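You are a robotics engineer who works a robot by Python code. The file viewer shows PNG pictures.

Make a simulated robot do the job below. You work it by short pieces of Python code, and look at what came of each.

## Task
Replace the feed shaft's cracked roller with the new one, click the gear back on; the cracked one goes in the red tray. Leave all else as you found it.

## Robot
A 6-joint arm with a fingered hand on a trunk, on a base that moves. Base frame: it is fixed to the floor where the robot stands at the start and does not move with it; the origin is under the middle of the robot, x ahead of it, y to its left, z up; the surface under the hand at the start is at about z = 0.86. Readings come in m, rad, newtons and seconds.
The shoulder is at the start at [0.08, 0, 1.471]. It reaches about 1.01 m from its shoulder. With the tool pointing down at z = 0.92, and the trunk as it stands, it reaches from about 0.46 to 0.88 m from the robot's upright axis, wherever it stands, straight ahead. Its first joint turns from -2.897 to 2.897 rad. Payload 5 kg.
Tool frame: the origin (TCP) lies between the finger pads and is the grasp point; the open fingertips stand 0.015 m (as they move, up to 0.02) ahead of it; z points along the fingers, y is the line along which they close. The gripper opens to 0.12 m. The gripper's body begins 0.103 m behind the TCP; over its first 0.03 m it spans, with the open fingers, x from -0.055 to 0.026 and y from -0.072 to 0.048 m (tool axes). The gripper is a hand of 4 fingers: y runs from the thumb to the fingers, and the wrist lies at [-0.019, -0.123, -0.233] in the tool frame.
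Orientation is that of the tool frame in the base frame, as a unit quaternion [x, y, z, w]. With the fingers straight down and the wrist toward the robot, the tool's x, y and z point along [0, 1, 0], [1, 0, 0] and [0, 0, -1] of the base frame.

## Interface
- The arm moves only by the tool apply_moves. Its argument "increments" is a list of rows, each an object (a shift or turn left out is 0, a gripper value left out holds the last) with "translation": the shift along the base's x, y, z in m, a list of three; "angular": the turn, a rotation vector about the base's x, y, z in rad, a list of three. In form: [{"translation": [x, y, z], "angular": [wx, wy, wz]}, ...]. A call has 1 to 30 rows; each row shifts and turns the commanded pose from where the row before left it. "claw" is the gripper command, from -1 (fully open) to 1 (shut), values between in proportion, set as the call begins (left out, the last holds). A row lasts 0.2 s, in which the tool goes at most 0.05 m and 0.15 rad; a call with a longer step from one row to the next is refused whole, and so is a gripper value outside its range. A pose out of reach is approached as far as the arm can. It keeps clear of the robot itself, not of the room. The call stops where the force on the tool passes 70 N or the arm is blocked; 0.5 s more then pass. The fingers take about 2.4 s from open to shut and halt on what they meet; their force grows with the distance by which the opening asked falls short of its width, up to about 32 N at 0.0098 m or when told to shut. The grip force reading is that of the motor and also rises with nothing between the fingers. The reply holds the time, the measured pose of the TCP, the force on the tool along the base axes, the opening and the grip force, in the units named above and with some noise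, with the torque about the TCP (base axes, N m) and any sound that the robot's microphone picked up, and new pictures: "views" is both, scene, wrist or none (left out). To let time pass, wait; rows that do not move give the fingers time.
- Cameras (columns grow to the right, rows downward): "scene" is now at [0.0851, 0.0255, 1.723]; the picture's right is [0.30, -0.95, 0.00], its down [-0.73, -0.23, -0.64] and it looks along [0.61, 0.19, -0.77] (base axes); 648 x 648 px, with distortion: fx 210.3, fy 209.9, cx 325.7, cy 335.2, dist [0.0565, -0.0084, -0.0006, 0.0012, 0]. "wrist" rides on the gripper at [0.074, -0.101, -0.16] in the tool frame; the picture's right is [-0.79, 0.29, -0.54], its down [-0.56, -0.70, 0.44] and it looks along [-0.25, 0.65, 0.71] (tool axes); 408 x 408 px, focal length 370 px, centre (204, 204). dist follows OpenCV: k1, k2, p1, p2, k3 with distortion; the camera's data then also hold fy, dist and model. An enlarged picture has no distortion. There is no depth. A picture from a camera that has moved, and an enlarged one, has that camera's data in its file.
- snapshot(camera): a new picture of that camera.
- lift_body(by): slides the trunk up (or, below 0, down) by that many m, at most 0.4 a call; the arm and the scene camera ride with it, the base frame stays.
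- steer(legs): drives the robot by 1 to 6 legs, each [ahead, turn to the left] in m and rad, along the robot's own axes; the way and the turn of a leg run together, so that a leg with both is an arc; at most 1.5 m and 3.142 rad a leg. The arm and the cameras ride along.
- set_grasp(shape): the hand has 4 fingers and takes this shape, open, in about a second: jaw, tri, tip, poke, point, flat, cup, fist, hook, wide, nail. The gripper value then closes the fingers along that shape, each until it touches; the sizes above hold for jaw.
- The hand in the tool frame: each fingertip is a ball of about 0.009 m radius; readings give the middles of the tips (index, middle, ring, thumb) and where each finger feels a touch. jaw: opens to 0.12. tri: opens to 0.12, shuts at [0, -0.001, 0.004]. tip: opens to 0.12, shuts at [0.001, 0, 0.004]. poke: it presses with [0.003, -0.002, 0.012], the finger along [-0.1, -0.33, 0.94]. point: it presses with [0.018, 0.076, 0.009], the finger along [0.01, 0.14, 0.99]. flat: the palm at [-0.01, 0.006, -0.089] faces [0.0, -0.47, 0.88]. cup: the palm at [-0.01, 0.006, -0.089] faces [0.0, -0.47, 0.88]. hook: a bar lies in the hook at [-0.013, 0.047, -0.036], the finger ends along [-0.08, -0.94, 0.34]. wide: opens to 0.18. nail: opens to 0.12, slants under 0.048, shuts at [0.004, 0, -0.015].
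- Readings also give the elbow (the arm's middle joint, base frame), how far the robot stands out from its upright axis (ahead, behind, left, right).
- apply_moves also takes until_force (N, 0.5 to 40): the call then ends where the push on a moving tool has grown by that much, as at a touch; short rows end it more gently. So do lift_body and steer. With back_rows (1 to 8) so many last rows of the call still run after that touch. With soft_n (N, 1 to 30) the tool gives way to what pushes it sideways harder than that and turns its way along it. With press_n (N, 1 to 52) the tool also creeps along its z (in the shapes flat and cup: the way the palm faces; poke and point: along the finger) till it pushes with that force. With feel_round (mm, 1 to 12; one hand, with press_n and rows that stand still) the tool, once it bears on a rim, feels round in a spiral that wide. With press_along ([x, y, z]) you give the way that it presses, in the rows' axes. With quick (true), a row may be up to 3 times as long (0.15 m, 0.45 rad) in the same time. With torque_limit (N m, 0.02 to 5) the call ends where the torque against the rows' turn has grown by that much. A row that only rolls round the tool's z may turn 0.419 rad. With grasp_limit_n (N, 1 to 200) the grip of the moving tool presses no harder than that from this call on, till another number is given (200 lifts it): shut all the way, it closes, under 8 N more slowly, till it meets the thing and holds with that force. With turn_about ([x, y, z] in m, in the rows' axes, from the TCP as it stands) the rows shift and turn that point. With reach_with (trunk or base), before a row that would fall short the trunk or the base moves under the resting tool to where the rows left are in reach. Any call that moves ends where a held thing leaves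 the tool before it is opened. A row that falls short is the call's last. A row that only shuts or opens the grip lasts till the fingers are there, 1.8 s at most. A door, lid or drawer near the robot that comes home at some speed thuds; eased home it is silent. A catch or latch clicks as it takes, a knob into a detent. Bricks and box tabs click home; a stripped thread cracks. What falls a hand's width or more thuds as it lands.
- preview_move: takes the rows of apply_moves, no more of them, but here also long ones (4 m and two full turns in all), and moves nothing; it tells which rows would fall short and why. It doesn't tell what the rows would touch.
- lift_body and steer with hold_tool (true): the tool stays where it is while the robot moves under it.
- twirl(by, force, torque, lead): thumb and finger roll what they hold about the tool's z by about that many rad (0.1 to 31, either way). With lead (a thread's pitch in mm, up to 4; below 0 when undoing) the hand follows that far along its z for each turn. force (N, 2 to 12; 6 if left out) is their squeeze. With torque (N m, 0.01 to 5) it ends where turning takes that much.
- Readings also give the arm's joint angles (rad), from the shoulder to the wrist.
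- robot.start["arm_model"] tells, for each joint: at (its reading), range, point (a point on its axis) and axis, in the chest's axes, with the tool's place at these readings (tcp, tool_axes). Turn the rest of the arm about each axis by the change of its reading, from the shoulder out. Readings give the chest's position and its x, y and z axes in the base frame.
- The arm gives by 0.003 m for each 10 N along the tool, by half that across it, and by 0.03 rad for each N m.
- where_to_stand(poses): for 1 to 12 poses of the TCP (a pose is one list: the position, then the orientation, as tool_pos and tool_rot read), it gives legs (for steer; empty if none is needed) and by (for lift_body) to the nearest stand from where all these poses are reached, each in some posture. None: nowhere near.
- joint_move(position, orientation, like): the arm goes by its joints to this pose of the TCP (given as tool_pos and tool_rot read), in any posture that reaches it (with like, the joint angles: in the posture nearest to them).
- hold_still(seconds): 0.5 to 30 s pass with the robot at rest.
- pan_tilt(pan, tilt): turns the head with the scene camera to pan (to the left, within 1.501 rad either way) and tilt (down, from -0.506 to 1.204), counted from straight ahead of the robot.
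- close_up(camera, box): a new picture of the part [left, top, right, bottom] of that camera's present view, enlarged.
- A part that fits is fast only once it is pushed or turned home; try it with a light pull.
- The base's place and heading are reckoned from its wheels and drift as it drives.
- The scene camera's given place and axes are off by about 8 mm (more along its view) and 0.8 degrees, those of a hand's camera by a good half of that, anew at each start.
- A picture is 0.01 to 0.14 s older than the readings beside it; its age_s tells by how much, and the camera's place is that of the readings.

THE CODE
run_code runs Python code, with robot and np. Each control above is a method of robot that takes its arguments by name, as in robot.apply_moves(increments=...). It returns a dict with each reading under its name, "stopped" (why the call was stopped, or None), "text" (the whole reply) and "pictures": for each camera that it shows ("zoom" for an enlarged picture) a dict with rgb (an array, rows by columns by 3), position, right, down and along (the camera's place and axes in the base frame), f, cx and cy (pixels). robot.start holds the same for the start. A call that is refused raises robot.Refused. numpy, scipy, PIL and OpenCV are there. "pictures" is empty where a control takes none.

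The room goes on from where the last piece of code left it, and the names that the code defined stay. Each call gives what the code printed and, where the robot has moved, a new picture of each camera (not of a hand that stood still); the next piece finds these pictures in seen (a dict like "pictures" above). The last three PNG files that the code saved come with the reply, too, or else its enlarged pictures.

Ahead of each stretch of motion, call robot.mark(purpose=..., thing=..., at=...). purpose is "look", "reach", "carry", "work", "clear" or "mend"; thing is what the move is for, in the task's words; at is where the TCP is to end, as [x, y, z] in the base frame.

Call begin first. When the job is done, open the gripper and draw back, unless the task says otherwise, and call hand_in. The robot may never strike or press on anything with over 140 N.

Request:
begin()

```text
The code runs in /workdir/runs/start0.
t: 0.0
tool_pos: [0.6909, -0.1687, 1.1848]
tool_rot: [0.707, 0.707, 0.001, 0.0]
contact_force: [-0.1, 0.2, 0.1]
wrist_torque: [0.02, 0.02, 0.01]
grip_width: 0.1197
gripper_force: 0.1
shape: jaw
fingertips: [[0.0077, 0.0676, 0.0037], [-0.0143, 0.0694, 0.0053], [-0.0368, 0.0693, 0.0004], [-0.0002, -0.0696, 0.0018]]
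joint angles: [0.353, 0.682, 0.0, 1.728, 0.209, -1.803, -0.243]
elbow: [0.35, -0.099, 1.1827]
trunk travel left (down, up): [-0.75, 0.09]
robot x, y, heading: [0.0029, 0.0029, 0.007]
stands out: [0.783, 0.3, 0.338, 0.338]
chest position: [-0.0225, -0.0006, 1.4738]
chest axes: [[0.9999, -0.0002, 0.0149], [0.0002, 1.0, 0.0001], [-0.0149, -0.0001, 0.9999]]
head pan, tilt: [0.307, 0.894]
at 0 s; pictures: scene, wrist
```

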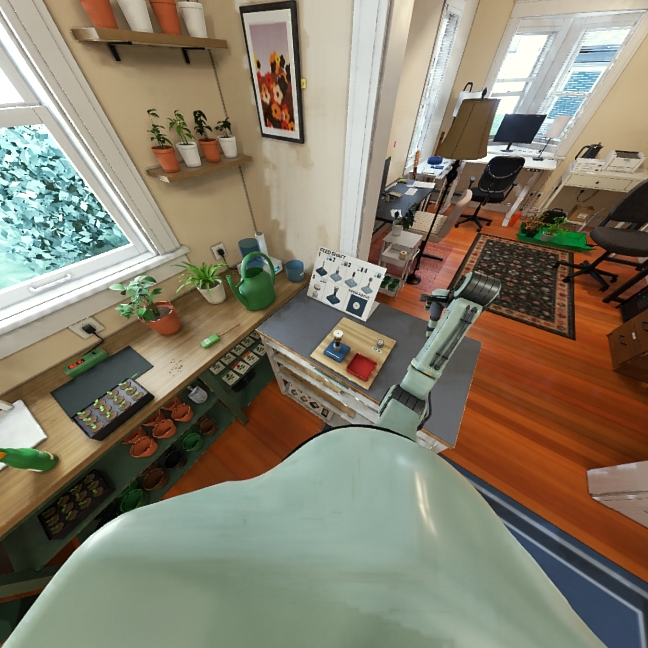

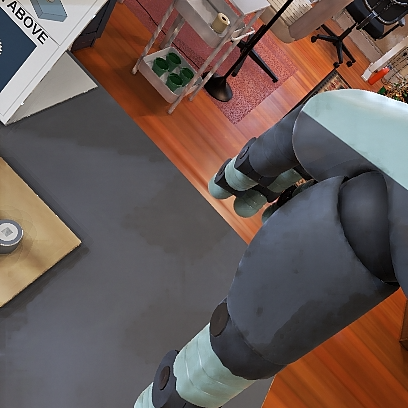

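```python
r=robot.close_up(camera="scene", box=[300,235,400,335])
from PIL import Image
Image.fromarray(r['pictures']['zoom']['rgb']).save('a.png')
r2=robot.close_up(camera="scene", box=[300,300,408,408])
Image.fromarray(r2['pictures']['zoom']['rgb']).save('b.png')
print(r['text']); print({k:v for k,v in r2['pictures']['zoom'].items() if k!='rgb'}, r2['pictures']['zoom']['rgb'].shape)
print(robot.start.keys()); print(robot.start['arm_model'])
print({k:v for k,v in robot.start['pictures']['scene'].items() if k!='rgb'})
print({k:v for k,v in robot.start['pictures']['wrist'].items() if k!='rgb'})
```

```text
6.52 times; it has an f, cx and cy of its own
{'position': array([0.0851, 0.0255, 1.723 ]), 'right': array([ 0.3016, -0.9534,  0.0044]), 'down': array([-0.7331, -0.2349, -0.6382]), 'along': array([ 0.6096,  0.1892, -0.7698]), 'f': 1265.6, 'cx': 156.0, 'cy': 211.7, 'age_s': 0.023} (648, 648, 3)
dict_keys(['stopped', 'text', 't', 'tool_pos', 'tool_rot', 'contact_force', 'wrist_torque', 'grip_width', 'gripper_force', 'shape', 'fingertips', 'joint angles', 'elbow', 'trunk travel left (down, up)', 'robot x, y, heading', 'stands out', 'chest position', 'chest axes', 'head pan, tilt', 'pictures', 'arm_model'])
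{'at': [0.35256, 0.6826, 0.0, 1.72735, 0.20944, -1.8031, -0.24173], 'range': [[-2.86234, 2.86234], [-1.15192, 2.16421], [0.0, 0.0], [0.03491, 2.56563], [-2.86234, 2.86234], [-2.00713, 2.00713], [-3.00197, 3.00197]], 'point': [[0.1034, 0.0001, 0.1007], [0.1018, 0.0001, -0.0043], [0.1727, -0.0265, -0.1001], [0.3667, -0.099, -0.2997], [0.4627, -0.134, -0.2461], [0.6102, -0.1873, -0.0763], [0.6506, -0.1875, -0.1334]], 'axis': [[-0.0149, -0.0001, -0.9999], [-0.3453, -0.9385, 0.0052], [0.0, 0.0, 0.0], [-0.3453, -0.9385, 0.0052], [0.6381, -0.2307, 0.7346], [-0.1947, -0.9714, -0.136], [0.578, -0.0016, -0.816]], 'slides': [False, False, False, False, False, False, False], 'tcp': [0.7261, -0.1684, -0.3129], 'tool_axes': [[-0.0007, 1.0, -0.0025], [0.9996, 0.0006, -0.0295], [-0.0295, -0.0025, -0.9996]]}
{'position': array([0.0851, 0.0255, 1.723 ]), 'right': array([ 0.3016, -0.9534,  0.0044]), 'down': array([-0.7331, -0.2349, -0.6382]), 'along': array([ 0.6096,  0.1892, -0.7698]), 'f': 210.3, 'cx': 325.7, 'cy': 335.2, 'fy': 209.9, 'dist': array([ 0.0565, -0.0084, -0.0006,  0.0012,  0.    ]), 'model': 'radial', 'age_s': 0.023}
{'position': array([ 0.5897, -0.0947,  1.3442]), 'right': array([ 0.29  , -0.7869,  0.5447]), 'down': array([-0.698 , -0.5633, -0.4422]), 'along': array([ 0.6548, -0.252 , -0.7126]), 'f': 369.8, 'cx': 204.0, 'cy': 204.0, 'age_s': 0.031}
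at 0 s; pictures: a.png, b.png
```

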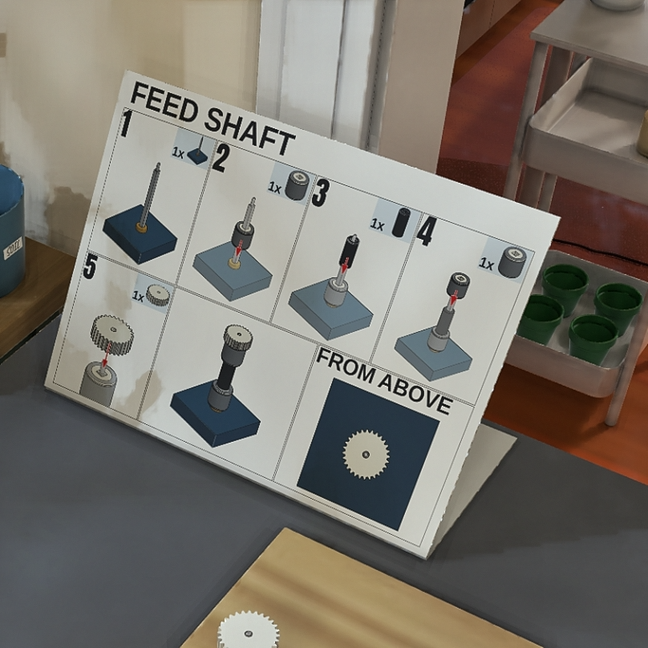

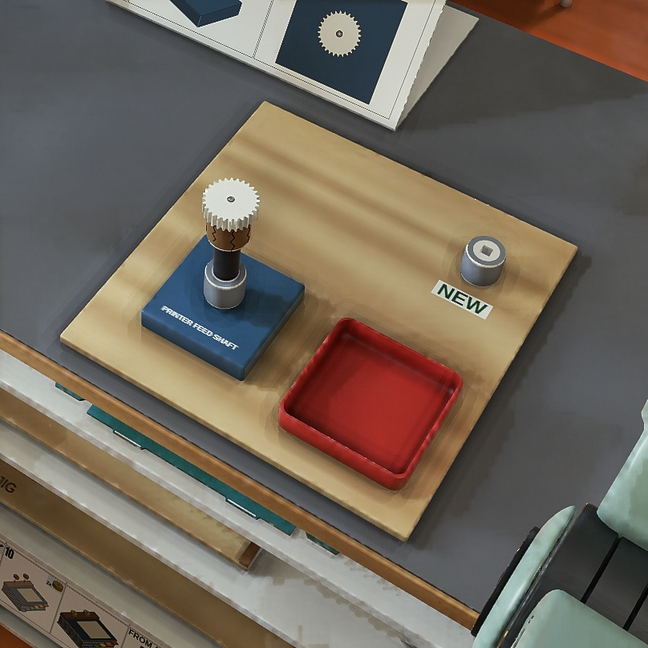

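```python
def zoom(cam, box, name=None):
    r=robot.close_up(camera=cam, box=box)
    p=r['pictures']['zoom']
    if name: Image.fromarray(p['rgb']).save(name)
    return p
z1=zoom('scene',[320,322,358,360],'a.png')
z2=zoom('scene',[365,330,393,358],'b.png')
z3=zoom('scene',[308,248,358,308],'c.png')
for z in (z1,z2): print({k:v for k,v in z.items() if k!='rgb'})
```

```text
{'position': array([0.0851, 0.0255, 1.723 ]), 'right': array([ 0.3016, -0.9534,  0.0044]), 'down': array([-0.7331, -0.2349, -0.6382]), 'along': array([ 0.6096,  0.1892, -0.7698]), 'f': 3496.2, 'cx': 103.2, 'cy': 227.0, 'age_s': 0.023}
{'position': array([0.0851, 0.0255, 1.723 ]), 'right': array([ 0.3016, -0.9534,  0.0044]), 'down': array([-0.7331, -0.2349, -0.6382]), 'along': array([ 0.6096,  0.1892, -0.7698]), 'f': 3496.2, 'cx': -557.6, 'cy': 177.6, 'age_s': 0.023}
at 0 s; pictures: a.png, b.png, c.png
```

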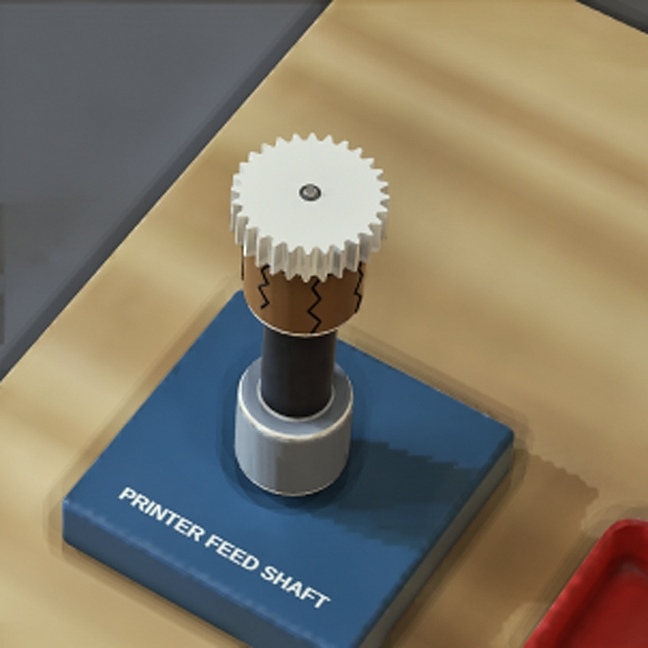

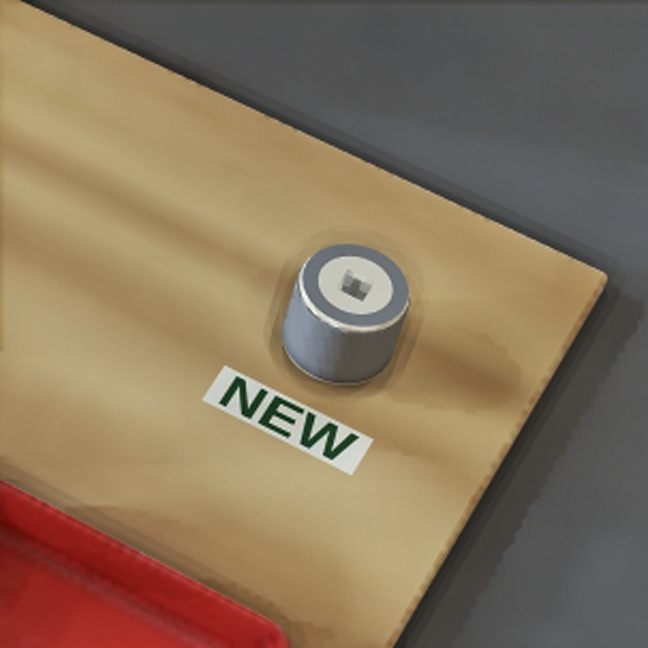

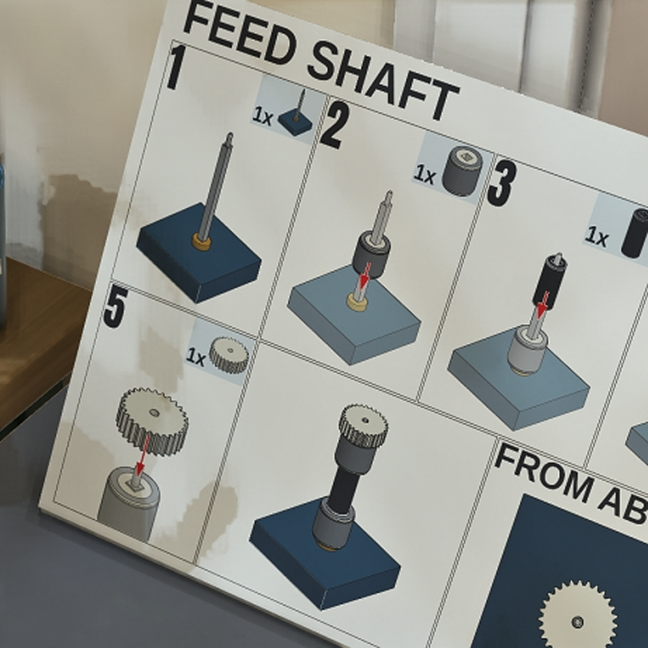

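```python
import cv2
from scipy.spatial.transform import Rotation as Rot
np.set_printoptions(precision=4, suppress=True)
def ray(p,u,v):
    d=np.array(p['along'])+np.array(p['right'])*(u-p['cx'])/p['f']+np.array(p['down'])*(v-p['cy'])/p['f']
    return np.array(p['position']), d/np.linalg.norm(d)
def onz(p,u,v,z):
    o,d=ray(p,u,v); return o+d*(z-o[2])/d[2]
def proj(p,X):
    d=np.array(X)-p['position']; a=d@p['along']
    return np.stack([p['cx']+p['f']*(d@p['right'])/a, p['cy']+p['f']*(d@p['down'])/a],-1)
def tri(rays):
    A=np.zeros((3,3));b=np.zeros(3)
    for o,d in rays:
        M=np.eye(3)-np.outer(d,d);A+=M;b+=M@o
    X=np.linalg.solve(A,b)
    return X,[np.linalg.norm(np.cross(X-o,d)) for o,d in rays]
zb=r2['pictures']['zoom']
w0=robot.start['pictures']['wrist']
zw=zoom('wrist',[0,170,110,280],'a.png')
print({k:v for k,v in zw.items() if k!='rgb'})
print('corner',tri([ray(zb,578,246),ray(w0,81,242)]))
print('roller',tri([ray(z2,356,285),ray(w0,7,232)]))
for n,(u,v) in dict(c1=(264,100),c2=(578,246),c3=(406,535),c4=(60,336)).items(): print(n,onz(zb,u,v,0.875))
for n,(u,v) in dict(t1=(342,318),t2=(464,376),t3=(402,481),t4=(277,408)).items(): print(n,onz(zb,u,v,0.895))
for n,(u,v) in dict(b1=(243,290),b2=(514,430),b4=(63,503)).items(): print(n,onz(z1,u,v,0.895))
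print(onz(z1,293,448,0.90))
```

```text
{'position': array([ 0.5897, -0.0947,  1.3442]), 'right': array([ 0.29  , -0.7869,  0.5447]), 'down': array([-0.698 , -0.5633, -0.4422]), 'along': array([ 0.6548, -0.252 , -0.7126]), 'f': 1371.6, 'cx': 756.7, 'cy': 126.1, 'age_s': 0.031}
corner (array([ 0.8348, -0.1201,  0.8703]), [np.float64(0.0011325062923350482), np.float64(0.0011325062923349418)])
roller (array([ 0.7797, -0.043 ,  0.9021]), [np.float64(0.0016631608649921512), np.float64(0.001663160864991994)])
c1 [0.9176 0.1784 0.875 ]
c2 [ 0.8302 -0.1203  0.875 ]
c3 [ 0.5236 -0.0283  0.875 ]
c4 [0.6092 0.2683 0.875 ]
t1 [0.6812 0.055  0.895 ]
t2 [ 0.6567 -0.0458  0.895 ]
t3 [ 0.5539 -0.0167  0.895 ]
t4 [0.5854 0.0843 0.895 ]
b1 [0.7301 0.1812 0.895 ]
b2 [0.7038 0.0907 0.895 ]
b4 [0.6386 0.2088 0.895 ]
[0.6741 0.1501 0.9   ]
at 0 s; pictures: a.png
```

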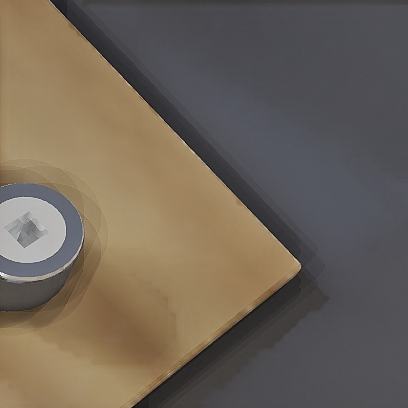

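```python
zh=zoom('scene',[405,255,513,363],'a.png')
from PIL import ImageDraw
def circ(c,r,n=90):
    t=np.linspace(0,2*np.pi,n); return np.array(c)+np.stack([r*np.cos(t),r*np.sin(t),0*t],1)
def overlay(p,curves,name,s=1,crop=None):
    im=Image.fromarray(p['rgb']).resize((p['rgb'].shape[1]*s,p['rgb'].shape[0]*s),Image.BICUBIC); d=ImageDraw.Draw(im)
    for c in curves:
        uv=(proj(p,c)+0.5)*s
        d.line([tuple(x) for x in uv],fill=(0,255,0),width=1)
    if crop: im=im.crop([c*s for c in crop])
    im.save(name)
for z in (0.99,1.0,1.01,1.02): print(z,onz(z1,310,192,z))
for n,(u,v) in dict(b1=(243,290),b2=(514,430),b4=(63,503)).items(): print(n,onz(z1,u,v,0.892))
c=(onz(z1,514,430,0.892)+onz(z1,63,503,0.892))/2;print(c)
g=onz(z1,310,192,1.008)
overlay(z1,[circ(g,0.021),circ(g-[0,0,0.012],0.021),circ(g-[0,0,0.043],0.017),circ(g-[0,0,0.080],0.017),circ(g-[0,0,0.110],0.017)],'b.png',2,[150,100,480,520])
n=onz(z2,356,285,0.902)
overlay(z2,[circ(n,0.017),circ(n-[0,0,0.03],0.017)],'c.png',3,[250,210,450,410])
print(n)
```

```text
0.99 [0.6948 0.1553 0.99  ]
1.0 [0.6865 0.1535 1.    ]
1.01 [0.6782 0.1518 1.01  ]
1.02 [0.6698 0.15   1.02  ]
b1 [0.7324 0.1817 0.892 ]
b2 [0.706 0.091 0.892]
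b4 [0.6406 0.2095 0.892 ]
[0.6733 0.1502 0.892 ]
[ 0.7787 -0.0444  0.902 ]
at 0 s; pictures: a.png, b.png, c.png
```

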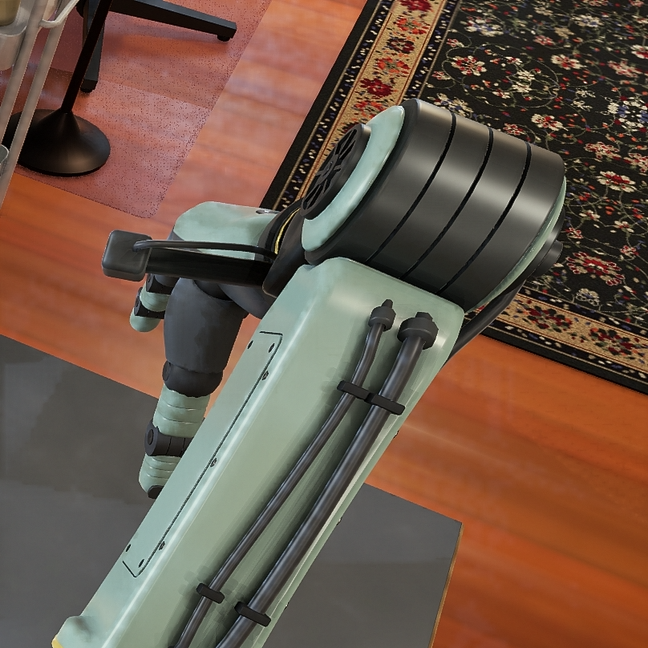

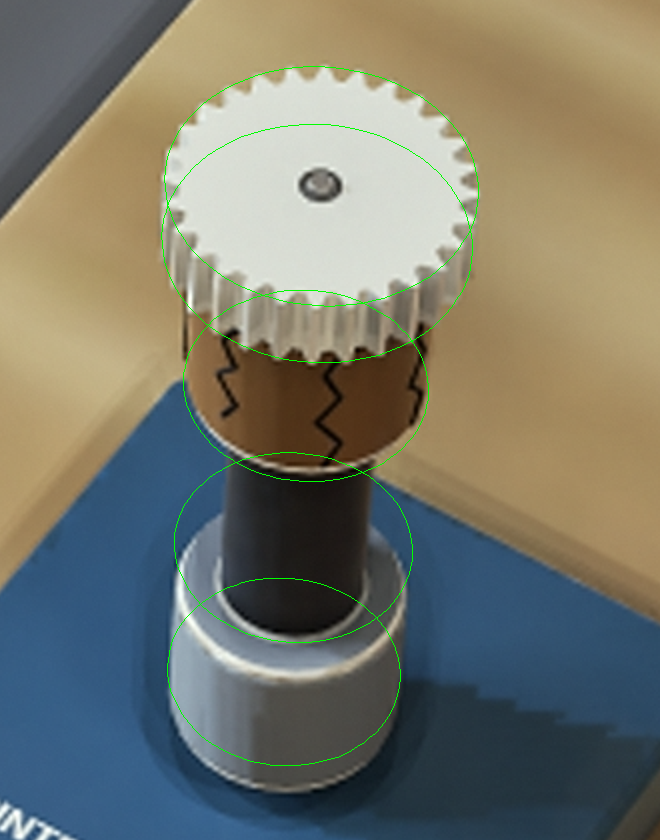

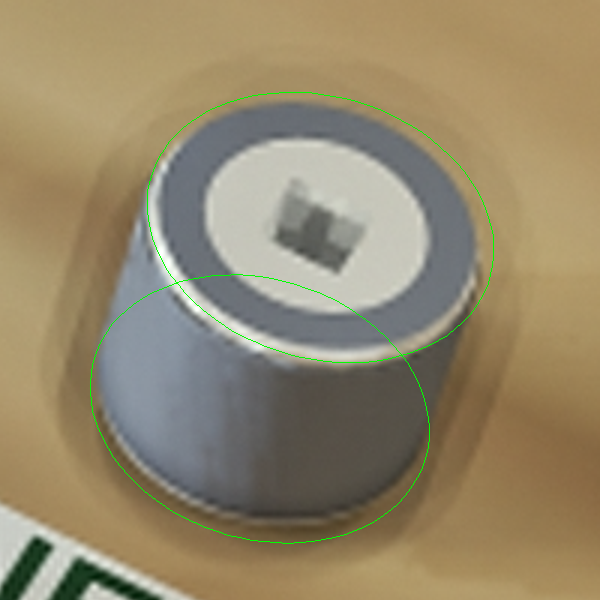

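```python
S=robot.start
def Rof(r): return Rot.from_quat(r['tool_rot']).as_matrix()
def tips_base(r): return np.array(r['tool_pos'])+np.array(r['fingertips'])@Rof(r).T
def ball(p,c,r=0.009):
    d=np.array(c)-p['position']; d/=np.linalg.norm(d); a=np.cross(d,[0,0,1]); a/=np.linalg.norm(a); b=np.cross(d,a)
    t=np.linspace(0,2*np.pi,60); return np.array(c)+r*(np.outer(np.cos(t),a)+np.outer(np.sin(t),b))
zf=zoom('wrist',[195,135,315,255])
overlay(zf,[ball(zf,c) for c in tips_base(S)[:3]],'a.png',2)
overlay(zh,[ball(zh,c) for c in tips_base(S)],'b.png',3,[90,260,260,520])
print(S['tool_pos'],S['tool_rot'],S['fingertips'])
def Rdown(yaw):
    return Rot.from_euler('z',yaw,degrees=True).as_matrix()@np.array([[0,1,0],[1,0,0],[0,0,-1.]])
def rows_to(p0,R0,p1,R1,step=0.04,astep=0.12,n=None):
    dp=np.array(p1)-np.array(p0); w=Rot.from_matrix(R1@R0.T).as_rotvec()
    n=n or max(1,int(np.ceil(max(np.linalg.norm(dp)/step,np.linalg.norm(w)/astep))))
    return [{'translation':list(dp/n),'angular':list(w/n)} for _ in range(n)]
print(robot.preview_move(increments=rows_to(S['tool_pos'],Rof(S),[0.673,0.15,1.075],Rdown(15),n=1)+rows_to([0.673,0.15,1.075],Rdown(15),[0.673,0.15,1.0],Rdown(15),n=1)+rows_to([0.673,0.15,1.0],Rdown(15),[0.78,0.04,0.885],Rdown(30),n=1)+rows_to([0.78,0.04,0.885],Rdown(30),[0.62,0.02,0.89],Rdown(-15),n=1)+rows_to([0.62,0.02,0.89],Rdown(-15),[0.78,-0.044,0.89],Rdown(-30),n=1)+rows_to([0.78,-0.044,0.89],Rdown(-30),[0.78,-0.044,0.89],Rdown(60),n=1))['text'])
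```

```text
[0.6909, -0.1687, 1.1848] [0.707, 0.707, 0.001, 0.0] [[0.0077, 0.0676, 0.0037], [-0.0143, 0.0694, 0.0053], [-0.0368, 0.0693, 0.0004], [-0.0002, -0.0696, 0.0018]]
would fall short: row 6 (row 6: the arm is stretched; short by 0.001 m and 0.087 rad; the last pose is in reach with the trunk moved by -0.05 m; with reach_with the robot looks for a place from which the rows are in reach)
fingertips at the last pose, as now bent (base frame): [[0.809, 0.019, 0.884], [0.828, 0.009, 0.883], [0.847, -0.002, 0.888], [0.747, -0.104, 0.886]]
at 0 s; pictures: scene, wrist, a.png, b.png
```

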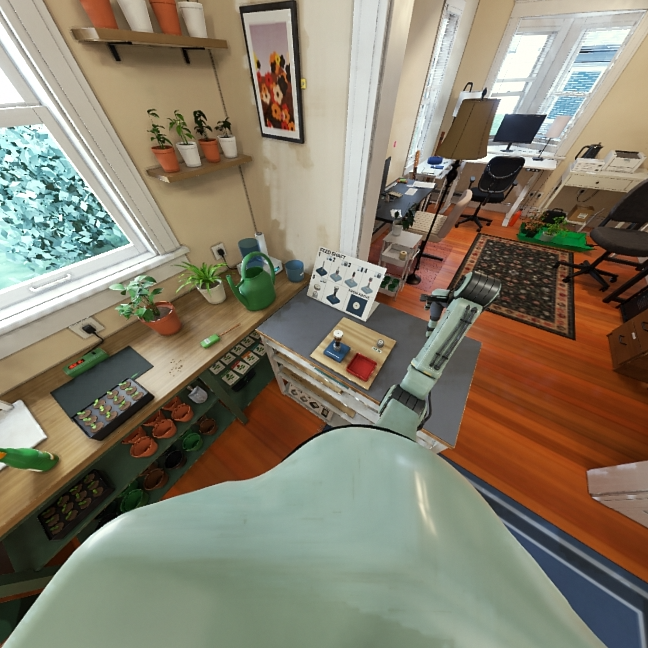

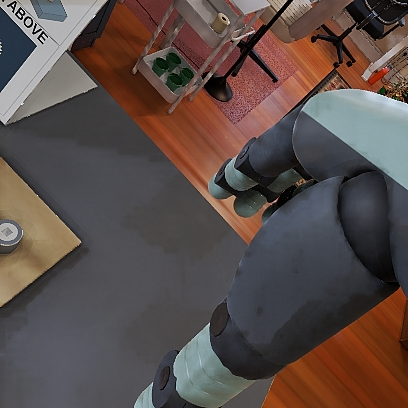

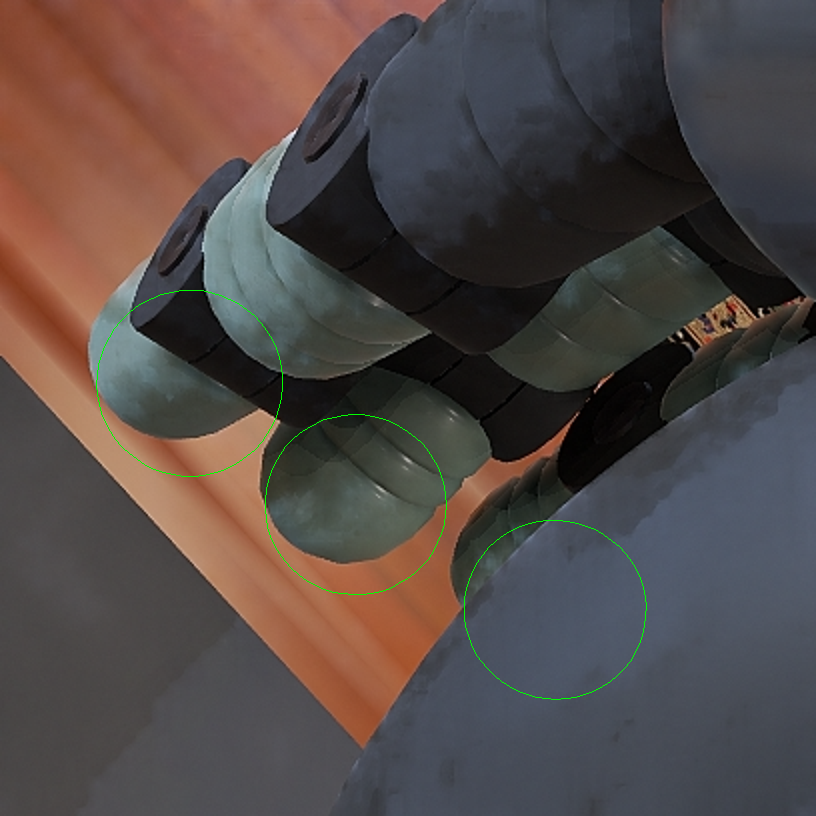

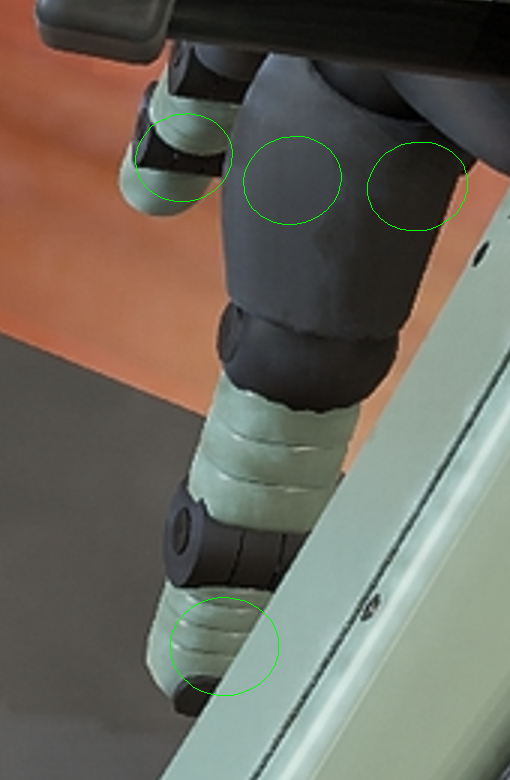

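```python
LOG=[]
state={'p':np.array(S['tool_pos']),'R':Rof(S)}
def brief(r):
    print('t',r['t'],'pos',r['tool_pos'],'rv',np.round(np.degrees(Rot.from_matrix(Rof(r)@Rdown(0).T).as_rotvec()),2),'F',r['contact_force'],'T',r['wrist_torque'],'w',r['grip_width'],'gf',r['gripper_force'],'stop',r['stopped'])
def smooth_rows(p0,R0,pts,R1,vmax=0.035,amax=0.10,nmin=2):
    # polyline through pts with rounded speed profile
    P=np.vstack([p0]+list(pts)); L=np.r_[0,np.cumsum(np.linalg.norm(np.diff(P,axis=0),axis=1))]
    w=Rot.from_matrix(R1@R0.T).as_rotvec()
    n=max(nmin,int(np.ceil(1.3*max(L[-1]/vmax,np.linalg.norm(w)/amax))))
    t=np.linspace(0,1,n+1); s=0.45*t+0.55*(3*t*t-2*t**3)
    Q=np.stack([np.interp(s*L[-1],L,P[:,k]) for k in range(3)],1) if L[-1]>0 else np.tile(P[0],(n+1,1))
    return [{'translation':[float(x) for x in Q[i+1]-Q[i]],'angular':[float(x) for x in w*(s[i+1]-s[i])]} for i in range(n)]
def go(pts,R1=None,vmax=0.035,**kw):
    if np.ndim(pts)==1: pts=[pts]
    if R1 is None: R1=state['R']
    r=robot.apply_moves(increments=smooth_rows(state['p'],state['R'],[np.array(q,float) for q in pts],R1,vmax),**kw)
    if r['stopped']: state['p']=np.array(r['tool_pos']); state['R']=Rof(r)
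    else: state['p']=np.array(pts[-1],float); state['R']=R1
    brief(r); LOG.append(r); return r
def zat(cam,ref,X,half,name=None):
    u,v=proj(ref,X); W=408 if cam=='wrist' else 648
    u=min(max(u,half),W-half); v=min(max(v,half),W-half)
    return zoom(cam,[float(u-half),float(v-half),float(u+half),float(v+half)],name)
robot.mark(purpose='reach',thing='gear',at=[0.673,0.15,1.075])
r=robot.set_grasp(shape='tri'); print(r['text'])
rA=go([0.678,0.07,1.115],Rdown(12),views='both')
wA=rA['pictures']['wrist']
zA=zat('wrist',wA,[0.673,0.15,1.014],50,'a.png')
print(rA['text'])
```

```text
t: 0.9
tool_pos: [0.6897, -0.1695, 1.1856]
tool_rot: [0.707, 0.707, 0.001, 0.001]
contact_force: [-0.3, -0.4, -0.1]
wrist_torque: [0.0, 0.01, 0.01]
grip_width: 0.1186
gripper_force: 0.0
shape: tri
fingertips: [[0.0114, 0.0679, 0.0039], [-0.0114, 0.0685, 0.0049], [-0.0327, -0.008, -0.0631], [-0.0005, -0.0704, 0.0023]]
joint angles: [0.353, 0.681, 0.0, 1.731, 0.209, -1.803, -0.243]
elbow: [0.3487, -0.0987, 1.1792]
trunk travel left (down, up): [-0.75, 0.09]
robot x, y, heading: [0.0027, 0.0029, 0.005]
stands out: [0.782, 0.3, 0.338, 0.338]
chest position: [-0.0229, -0.0005, 1.4738]
chest axes: [[0.9999, -0.001, 0.015], [0.001, 1.0, 0.0], [-0.015, 0.0, 0.9999]]
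head pan, tilt: [0.307, 0.894]
t 4.2 pos [0.6808, 0.0685, 1.112] rv [-0.16  0.   11.93] F [-0.7, -0.1, 0.8] T [-0.01, 0.02, 0.0] w 0.1186 gf 0.1 stop None
t: 4.2
tool_pos: [0.6808, 0.0685, 1.112]
tool_rot: [0.63, 0.777, -0.001, 0.001]
contact_force: [-0.7, -0.1, 0.8]
wrist_torque: [-0.01, 0.02, 0.0]
grip_width: 0.1186
gripper_force: 0.1
shape: tri
fingertips: [[0.0114, 0.0679, 0.0039], [-0.0114, 0.0685, 0.0049], [-0.0324, -0.008, -0.0648], [-0.0005, -0.0704, 0.0023]]
joint angles: [-0.051, 0.499, 0.0, 1.819, 0.094, -1.691, -0.117]
elbow: [0.3056, 0.0116, 1.132]
joints allow a turn about the tool's z of: [1.222, -1.222]
trunk travel left (down, up): [-0.75, 0.09]
robot x, y, heading: [0.0028, 0.0029, 0.007]
stands out: [0.775, 0.3, 0.338, 0.338]
chest position: [-0.0225, -0.0005, 1.4738]
chest axes: [[0.9999, -0.0003, 0.0148], [0.0003, 1.0, 0.0], [-0.0148, 0.0, 0.9999]]
head pan, tilt: [0.307, 0.894]
at 4 s; pictures: scene, wrist, a.png
```

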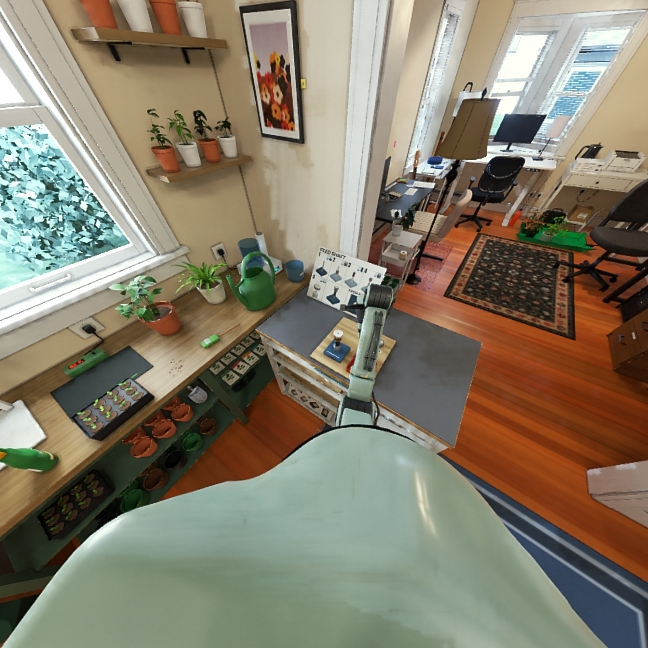

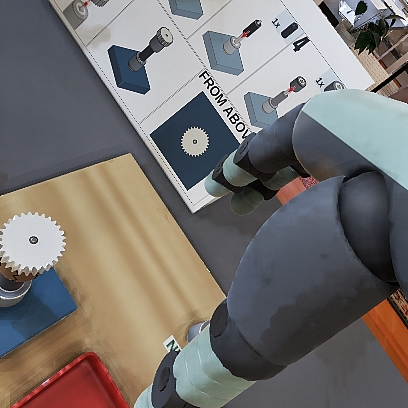

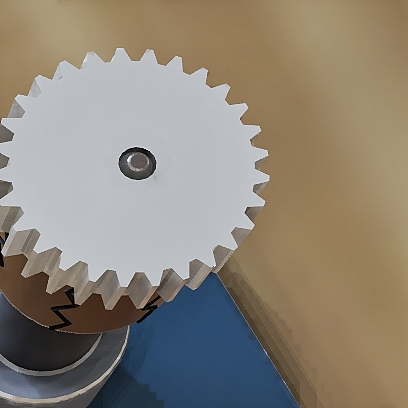

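```python
for i in range(4):
    s=robot.snapshot(camera='wrist'); p=s['pictures']['wrist']
    print({k:v for k,v in s.items() if k not in('pictures',)}, p['position'],p['along'],p['age_s'])
print(wA['position'],wA['along'],zA['position'],zA['along'])
zoom('wrist',[0,0,190,190],'a.png'); zoom('wrist',[190,0,340,150],'b.png')
zA2=zat('wrist',wA,[0.673,0.15,1.014],34,'c.png')
```

```text
{'stopped': None, 'text': 'taken', 'taken': ''} [0.5655 0.1198 1.2726] [ 0.6915 -0.1136 -0.7134] 0.045
{'stopped': None, 'text': 'taken', 'taken': ''} [0.5655 0.1198 1.2726] [ 0.6915 -0.1136 -0.7134] 0.045
{'stopped': None, 'text': 'taken', 'taken': ''} [0.5655 0.1198 1.2726] [ 0.6915 -0.1136 -0.7134] 0.045
{'stopped': None, 'text': 'taken', 'taken': ''} [0.5655 0.1198 1.2726] [ 0.6915 -0.1136 -0.7134] 0.045
[0.5655 0.1198 1.2726] [ 0.6915 -0.1136 -0.7134] [0.5655 0.1198 1.2726] [ 0.6915 -0.1136 -0.7134]
at 4 s; pictures: a.png, b.png, c.png
```

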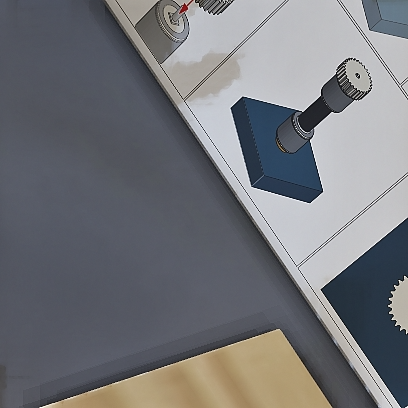

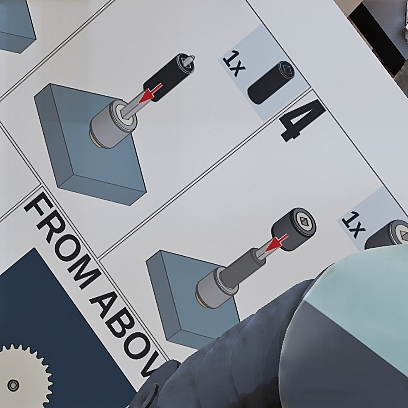

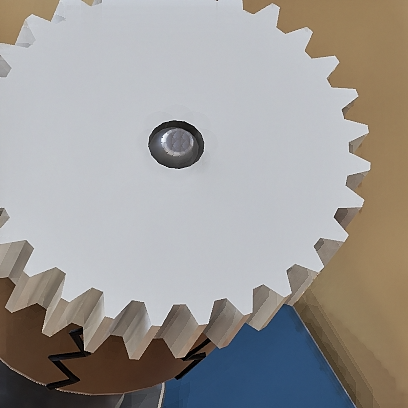

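```python
print(tri([ray(zA2,176.3,144.3),ray(z1,310,192)]))
for z in (1.01,1.015,1.02): print(onz(zA2,176.3,144.3,z))
state['p']=np.array(rA['tool_pos'])
rB=go([0.674,0.152,1.065],Rdown(15),views='both')
wB=rB['pictures']['wrist']
zB=zat('wrist',wB,[0.674,0.152,1.014],50,'a.png')
print(rB['text'])
```

```text
(array([0.6776, 0.1547, 1.0107]), [np.float64(0.003008494466640242), np.float64(0.0030084944666402443)])
[0.6778 0.1578 1.01  ]
[0.6757 0.1571 1.015 ]
[0.6735 0.1564 1.02  ]
t 5.4 pos [0.6743, 0.1532, 1.0672] rv [-0.41  0.24 14.7 ] F [0.2, 1.3, -0.2] T [0.02, 0.0, -0.02] w 0.1186 gf 0.0 stop None
t: 5.4
tool_pos: [0.6743, 0.1532, 1.0672]
tool_rot: [0.611, 0.792, -0.004, 0.001]
contact_force: [0.2, 1.3, -0.2]
wrist_torque: [0.02, 0.0, -0.02]
grip_width: 0.1186
gripper_force: 0.0
shape: tri
fingertips: [[0.0114, 0.0679, 0.0039], [-0.0114, 0.0685, 0.0049], [-0.0324, -0.008, -0.0648], [-0.0005, -0.0704, 0.0023]]
joint angles: [-0.206, 0.452, 0.0, 1.745, 0.028, -1.569, -0.042]
elbow: [0.2861, 0.0455, 1.1195]
joints allow a turn about the tool's z of: [1.396, -1.571]
trunk travel left (down, up): [-0.75, 0.09]
robot x, y, heading: [0.0028, 0.0029, 0.007]
stands out: [0.769, 0.3, 0.338, 0.338]
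chest position: [-0.0227, -0.0001, 1.4738]
chest axes: [[0.9999, -0.0004, 0.015], [0.0004, 1.0, -0.0003], [-0.015, 0.0003, 0.9999]]
head pan, tilt: [0.307, 0.894]
at 5 s; pictures: scene, wrist, a.png
```

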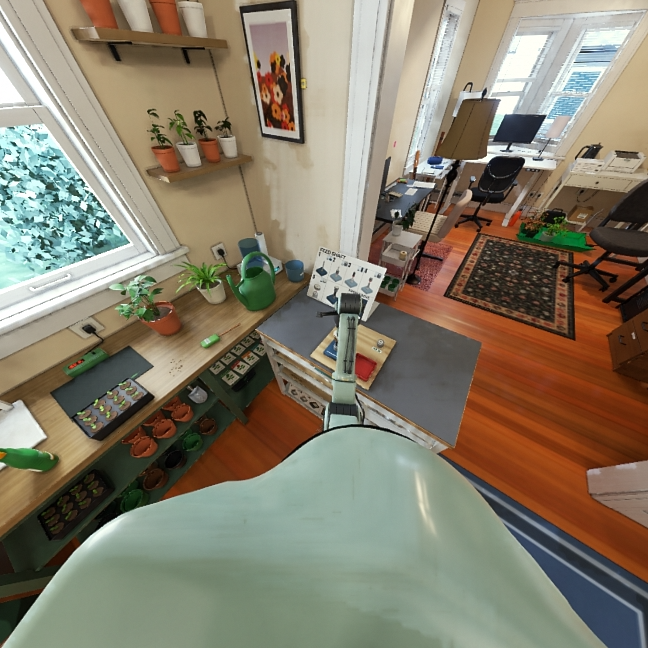

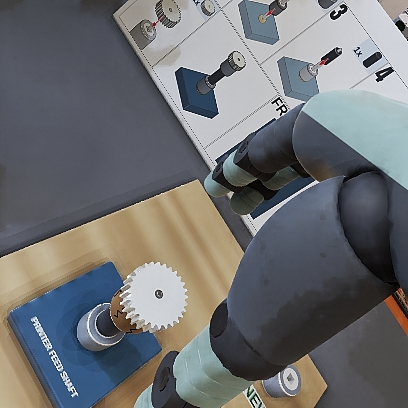

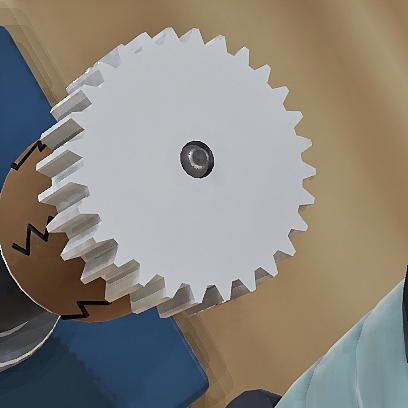

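```python
zBn=zoom('wrist',[250,340,318,408],'a.png')
zBf=zoom('wrist',[195,150,275,230])
overlay(zBf,[ball(zBf,c) for c in tips_base(rB)[:2]],'b.png',2)
zBt=zoom('wrist',[115,328,195,408])
overlay(zBt,[ball(zBt,c) for c in tips_base(rB)[3:]],'c.png',2)
print(tri([ray(zA2,176.3,144.3),ray(zB,197,159)]))
def cam_in_tool(r,p):
    R=Rof(r); return R.T@(p['position']-np.array(r['tool_pos'])), R.T@np.stack([p['right'],p['down'],p['along']],1)
for r_,p_ in ((S,w0),(rA,wA),(rB,wB)): print(*cam_in_tool(r_,p_))
```

```text
(array([0.6764, 0.1574, 1.0158]), [np.float64(0.001095776944590982), np.float64(0.0010957769445910108)])
[ 0.0742 -0.101  -0.1594] [[-0.7861 -0.5639 -0.253 ]
 [ 0.2908 -0.6986  0.6538]
 [-0.5454  0.4404  0.7132]]
[ 0.0736 -0.1023 -0.1608] [[-0.7889 -0.5605 -0.2521]
 [ 0.2885 -0.7     0.6533]
 [-0.5426  0.4426  0.7139]]
[ 0.0731 -0.1019 -0.1594] [[-0.7895 -0.5599 -0.2513]
 [ 0.2879 -0.6994  0.6542]
 [-0.5421  0.4442  0.7133]]
at 5 s; pictures: a.png, b.png, c.png
```

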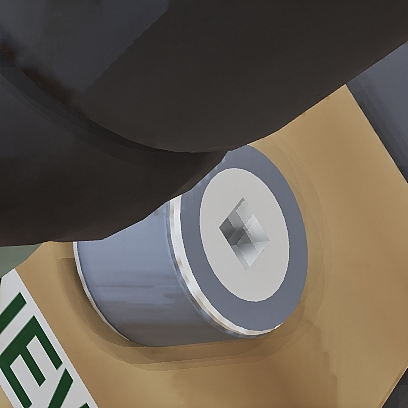

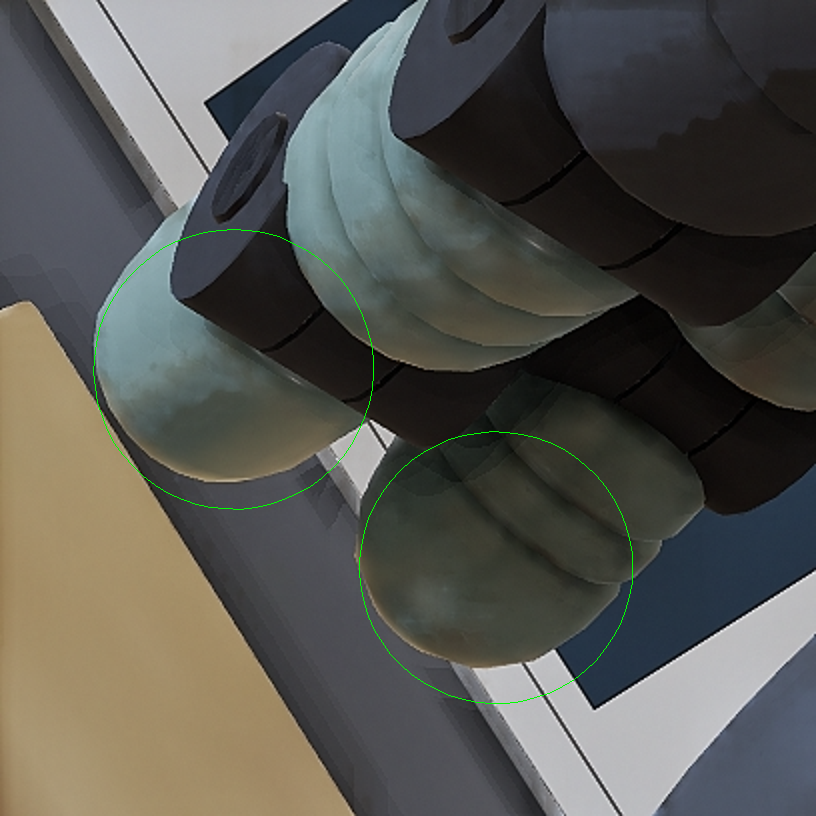

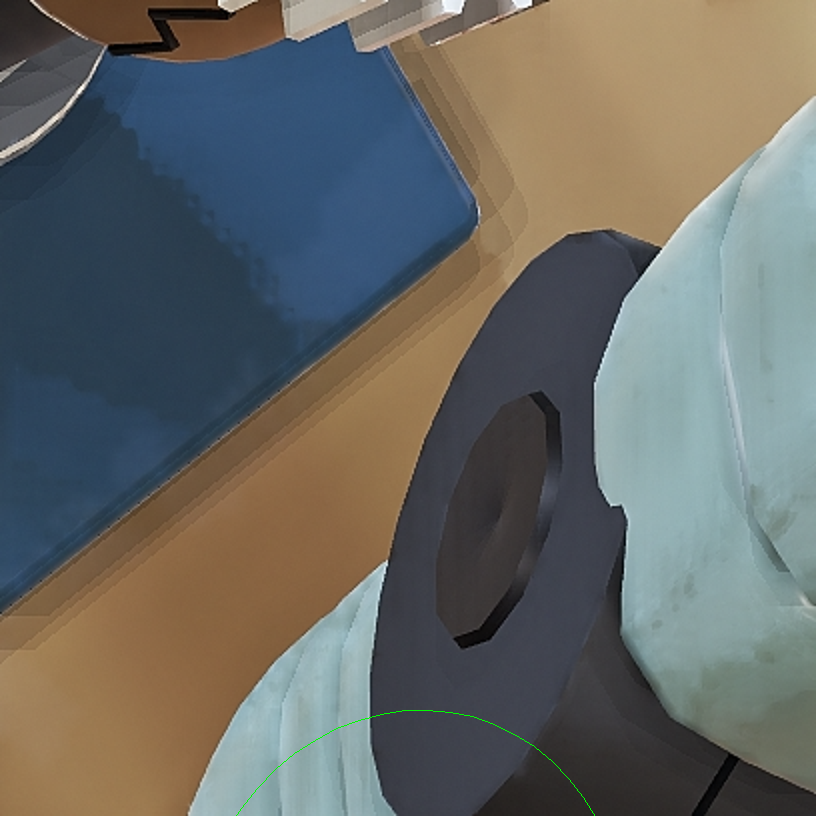

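```python
from scipy.optimize import least_squares
def corr(p,x):
    C=np.stack([p['right'],p['down'],p['along']],1); C2=C@Rot.from_rotvec(x[3:6]).as_matrix()
    q=dict(p); q['position']=np.array(p['position'])+C@x[:3]; q['right'],q['down'],q['along']=C2.T; return q
HE=[cam_in_tool(r_,p_) for r_,p_ in ((S,w0),(rA,wA),(rB,wB))]
heP=np.mean([h[0] for h in HE],0); heR=Rot.from_matrix([h[1] for h in HE]).mean().as_matrix()
def tool_of(p):
    C=np.stack([p['right'],p['down'],p['along']],1); R=Rot.from_matrix(C@heR.T).as_matrix(); return p['position']-R@heP,R
def intool(p,t):
    o,R=tool_of(p); return o+R@np.array(t)
obs=[('g','w',zA2,176.3,144.3,.002),('g','w',zB,197,159,.002),('g','s',z1,310,192,.0007),
('n','w',zw,25,229,.002),('n','w',zBn,244.5,233.5,.002),('n','s',z2,356,285,.0007),
('c2','w',zw,302,268,.003),('c2','s',zb,578,246,.0015),('c2','w',wB,329,386,.004),
('c1','w',wA,131,153,.004),('c1','w',zBf,13,149.5,.003),('c1','s',zb,264,100,.0015),
('b2','w',zBt,240,106,.004),('b2','s',z1,514,432,.0015)]
fix=[('w',zBf,intool(zBf,rB['fingertips'][0]),116.5,172.5,.004),('w',zBf,intool(zBf,rB['fingertips'][1]),246,267.5,.004),
('s',zh,tips_base(S)[0],90+165/3,260+172/3,.002),('s',zh,tips_base(S)[3],90+198/3,260+657/3,.002)]
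def bundle(obs,fix,extra=None):
    names=sorted({o[0] for o in obs})
    X0=[tri([ray(o[2],o[3],o[4]) for o in obs if o[0]==n])[0] for n in names]
    def res(x):
        c={'w':x[:6],'s':x[6:12]}; P=dict(zip(names,x[12:].reshape(-1,3)))
        R=[x[:3]/0.003,x[3:6]/0.005,x[6:9]/np.array([.005,.005,.008]),x[9:12]/0.009]
        for n,cm,p,u,v,s in obs: R.append((proj(corr(p,c[cm]),P[n])-[u,v])/p['f']/s)
        for cm,p,X,u,v,s in fix: R.append((proj(corr(p,c[cm]),X)-[u,v])/p['f']/s)
        if extra: R.append(np.array(extra(P)))
        return np.concatenate(R)
    s=least_squares(res,np.r_[np.zeros(12),np.ravel(X0)]); sd=np.sqrt(np.diag(np.linalg.inv(s.jac.T@s.jac)))
    print('w',s.x[:6],sd[:6]);print('s',s.x[6:12],sd[6:12])
    for i,n in enumerate(names): print(n,s.x[12+3*i:15+3*i],sd[12+3*i:15+3*i])
    print(np.round(s.fun[12:],1))
    return s.x[:6],s.x[6:12],dict(zip(names,s.x[12:].reshape(-1,3)))
xw,xs,P=bundle(obs,fix,lambda P:[(P['c1'][2]-P['c2'][2])/0.0005])
for p_ in (w0,wA,wB): print(tool_of(p_)[0])
```

```text
w [-0.0004  0.002   0.0013 -0.0004  0.0034  0.0087] [0.0011 0.0012 0.0028 0.004  0.0036 0.0023]
s [-0.0007 -0.0011 -0.0165  0.0017 -0.0045  0.002 ] [0.0036 0.0033 0.0033 0.0035 0.0038 0.0038]
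b2 [0.7112 0.0953 0.8854] [0.0038 0.0016 0.0055]
c1 [0.9274 0.1844 0.8698] [0.0046 0.0017 0.0038]
c2 [ 0.8365 -0.1207  0.8698] [0.0035 0.0018 0.0038]
g [0.6768 0.1561 1.014 ] [0.0025 0.0008 0.0029]
n [ 0.783  -0.0424  0.899 ] [0.0028 0.0013 0.0028]
[ 0.8 -1.3 -0.4  1.3 -0.5  0.1  0.4  0.1  0.   0.2 -0.5 -0.1 -0.  -0.5
  0.3  0.2 -0.3  0.3 -0.9 -0.8  0.3  0.3  0.5  0.  -0.1  0.   0.1 -0.1
 -0.5 -0.3 -0.1  0.3  0.4  0.2  0.9 -0.4 -0. ]
[ 0.6917 -0.1684  1.1845]
[0.6802 0.0684 1.1128]
[0.6743 0.1528 1.0667]
at 5 s; pictures: none, as the robot has not moved
```

```python
robot.mark(purpose='reach',thing='gear',at=[0.677,0.156,1.0135])
rC=go([[0.677,0.156,1.045],[0.677,0.156,1.0135]],Rdown(15),vmax=0.012,claw=-0.08,views='wrist')
wC=rC['pictures']['wrist']
print(rC['text']); print(tool_of(wC)[0])
zC=zoom('wrist',[140,205,280,345])
q=corr(zC,xw)
overlay(q,[ball(q,intool(zC,t)) for t in np.array(rC['fingertips'])[[0,1,3]]]+[circ(P['g'],0.021),circ(P['g'],0.003)],'a.png',2)
```

```text
t 7.1 pos [0.6762, 0.1571, 1.0158] rv [-0.49  0.16 15.11] F [0.3, -0.3, 0.1] T [0.02, 0.01, 0.0] w 0.0658 gf 0.1 stop None
t: 7.1
tool_pos: [0.6762, 0.1571, 1.0158]
tool_rot: [0.608, 0.794, -0.004, 0.002]
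contact_force: [0.3, -0.3, 0.1]
wrist_torque: [0.02, 0.01, 0.0]
grip_width: 0.0658
gripper_force: 0.1
shape: tri
fingertips: [[0.0107, 0.0412, 0.0053], [-0.0119, 0.0424, 0.0043], [-0.0324, -0.008, -0.0648], [0.0, -0.0431, 0.0044]]
joint angles: [-0.213, 0.403, 0.0, 1.66, 0.03, -1.435, -0.049]
elbow: [0.2715, 0.0405, 1.112]
joints allow a turn about the tool's z of: [1.571, -2.269]
trunk travel left (down, up): [-0.75, 0.09]
robot x, y, heading: [0.0028, 0.0029, 0.007]
stands out: [0.761, 0.3, 0.338, 0.338]
chest position: [-0.0226, -0.0004, 1.4738]
chest axes: [[0.9999, -0.0003, 0.0149], [0.0003, 1.0, -0.0001], [-0.0149, 0.0001, 0.9999]]
head pan, tilt: [0.307, 0.894]
[0.6771 0.1574 1.0148]
at 7 s; pictures: scene, wrist, a.png
```

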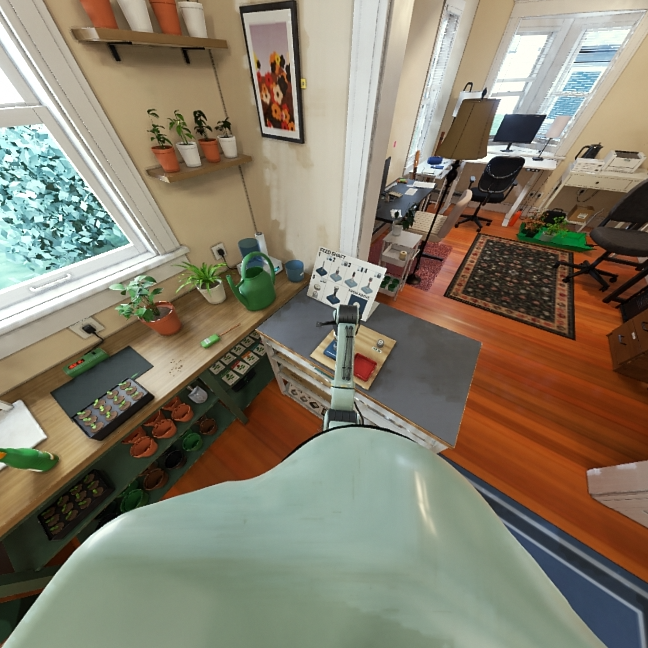

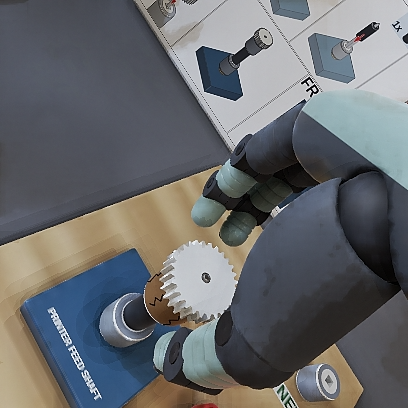

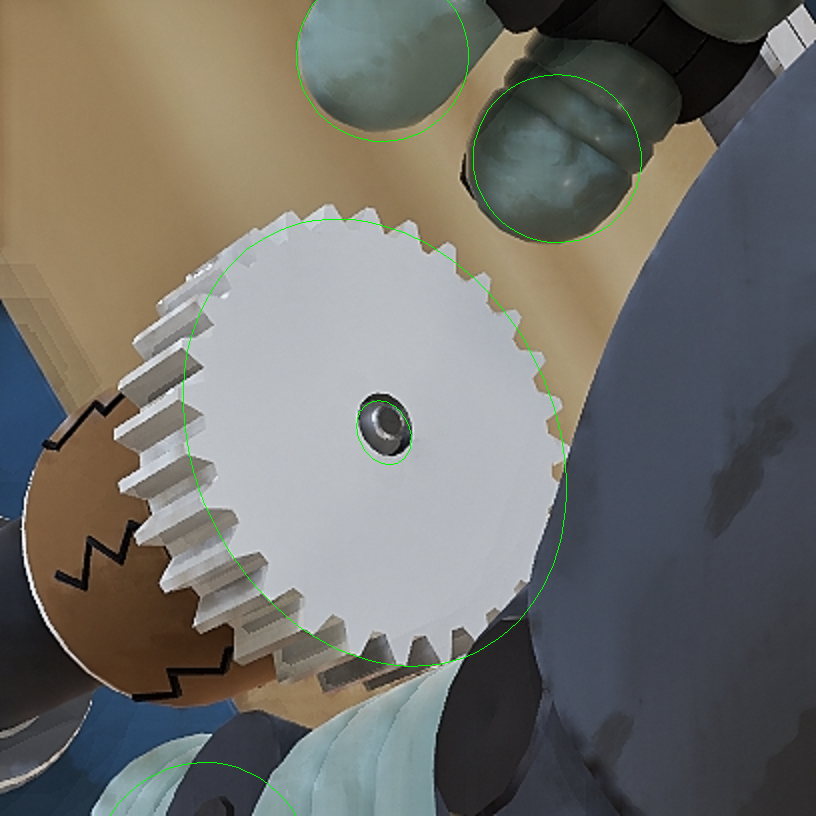

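```python
zCt=zoom('wrist',[140,315,215,390]); q=corr(zCt,xw)
overlay(q,[ball(q,intool(zCt,rC['fingertips'][3]))],'a.png',2)
zCn=zoom('wrist',[285,340,353,408]); q=corr(zCn,xw)
overlay(q,[circ(P['n'],0.0165),circ(P['n'],0.011),circ(P['n']-[0,0,0.028],0.0165)],'b.png',2)
zCf=zoom('wrist',[182,180,257,255]); q=corr(zCf,xw)
overlay(q,[ball(q,intool(zCf,t)) for t in rC['fingertips'][:2]],'c.png',2)
```

```text
at 7 s; pictures: a.png, b.png, c.png
```

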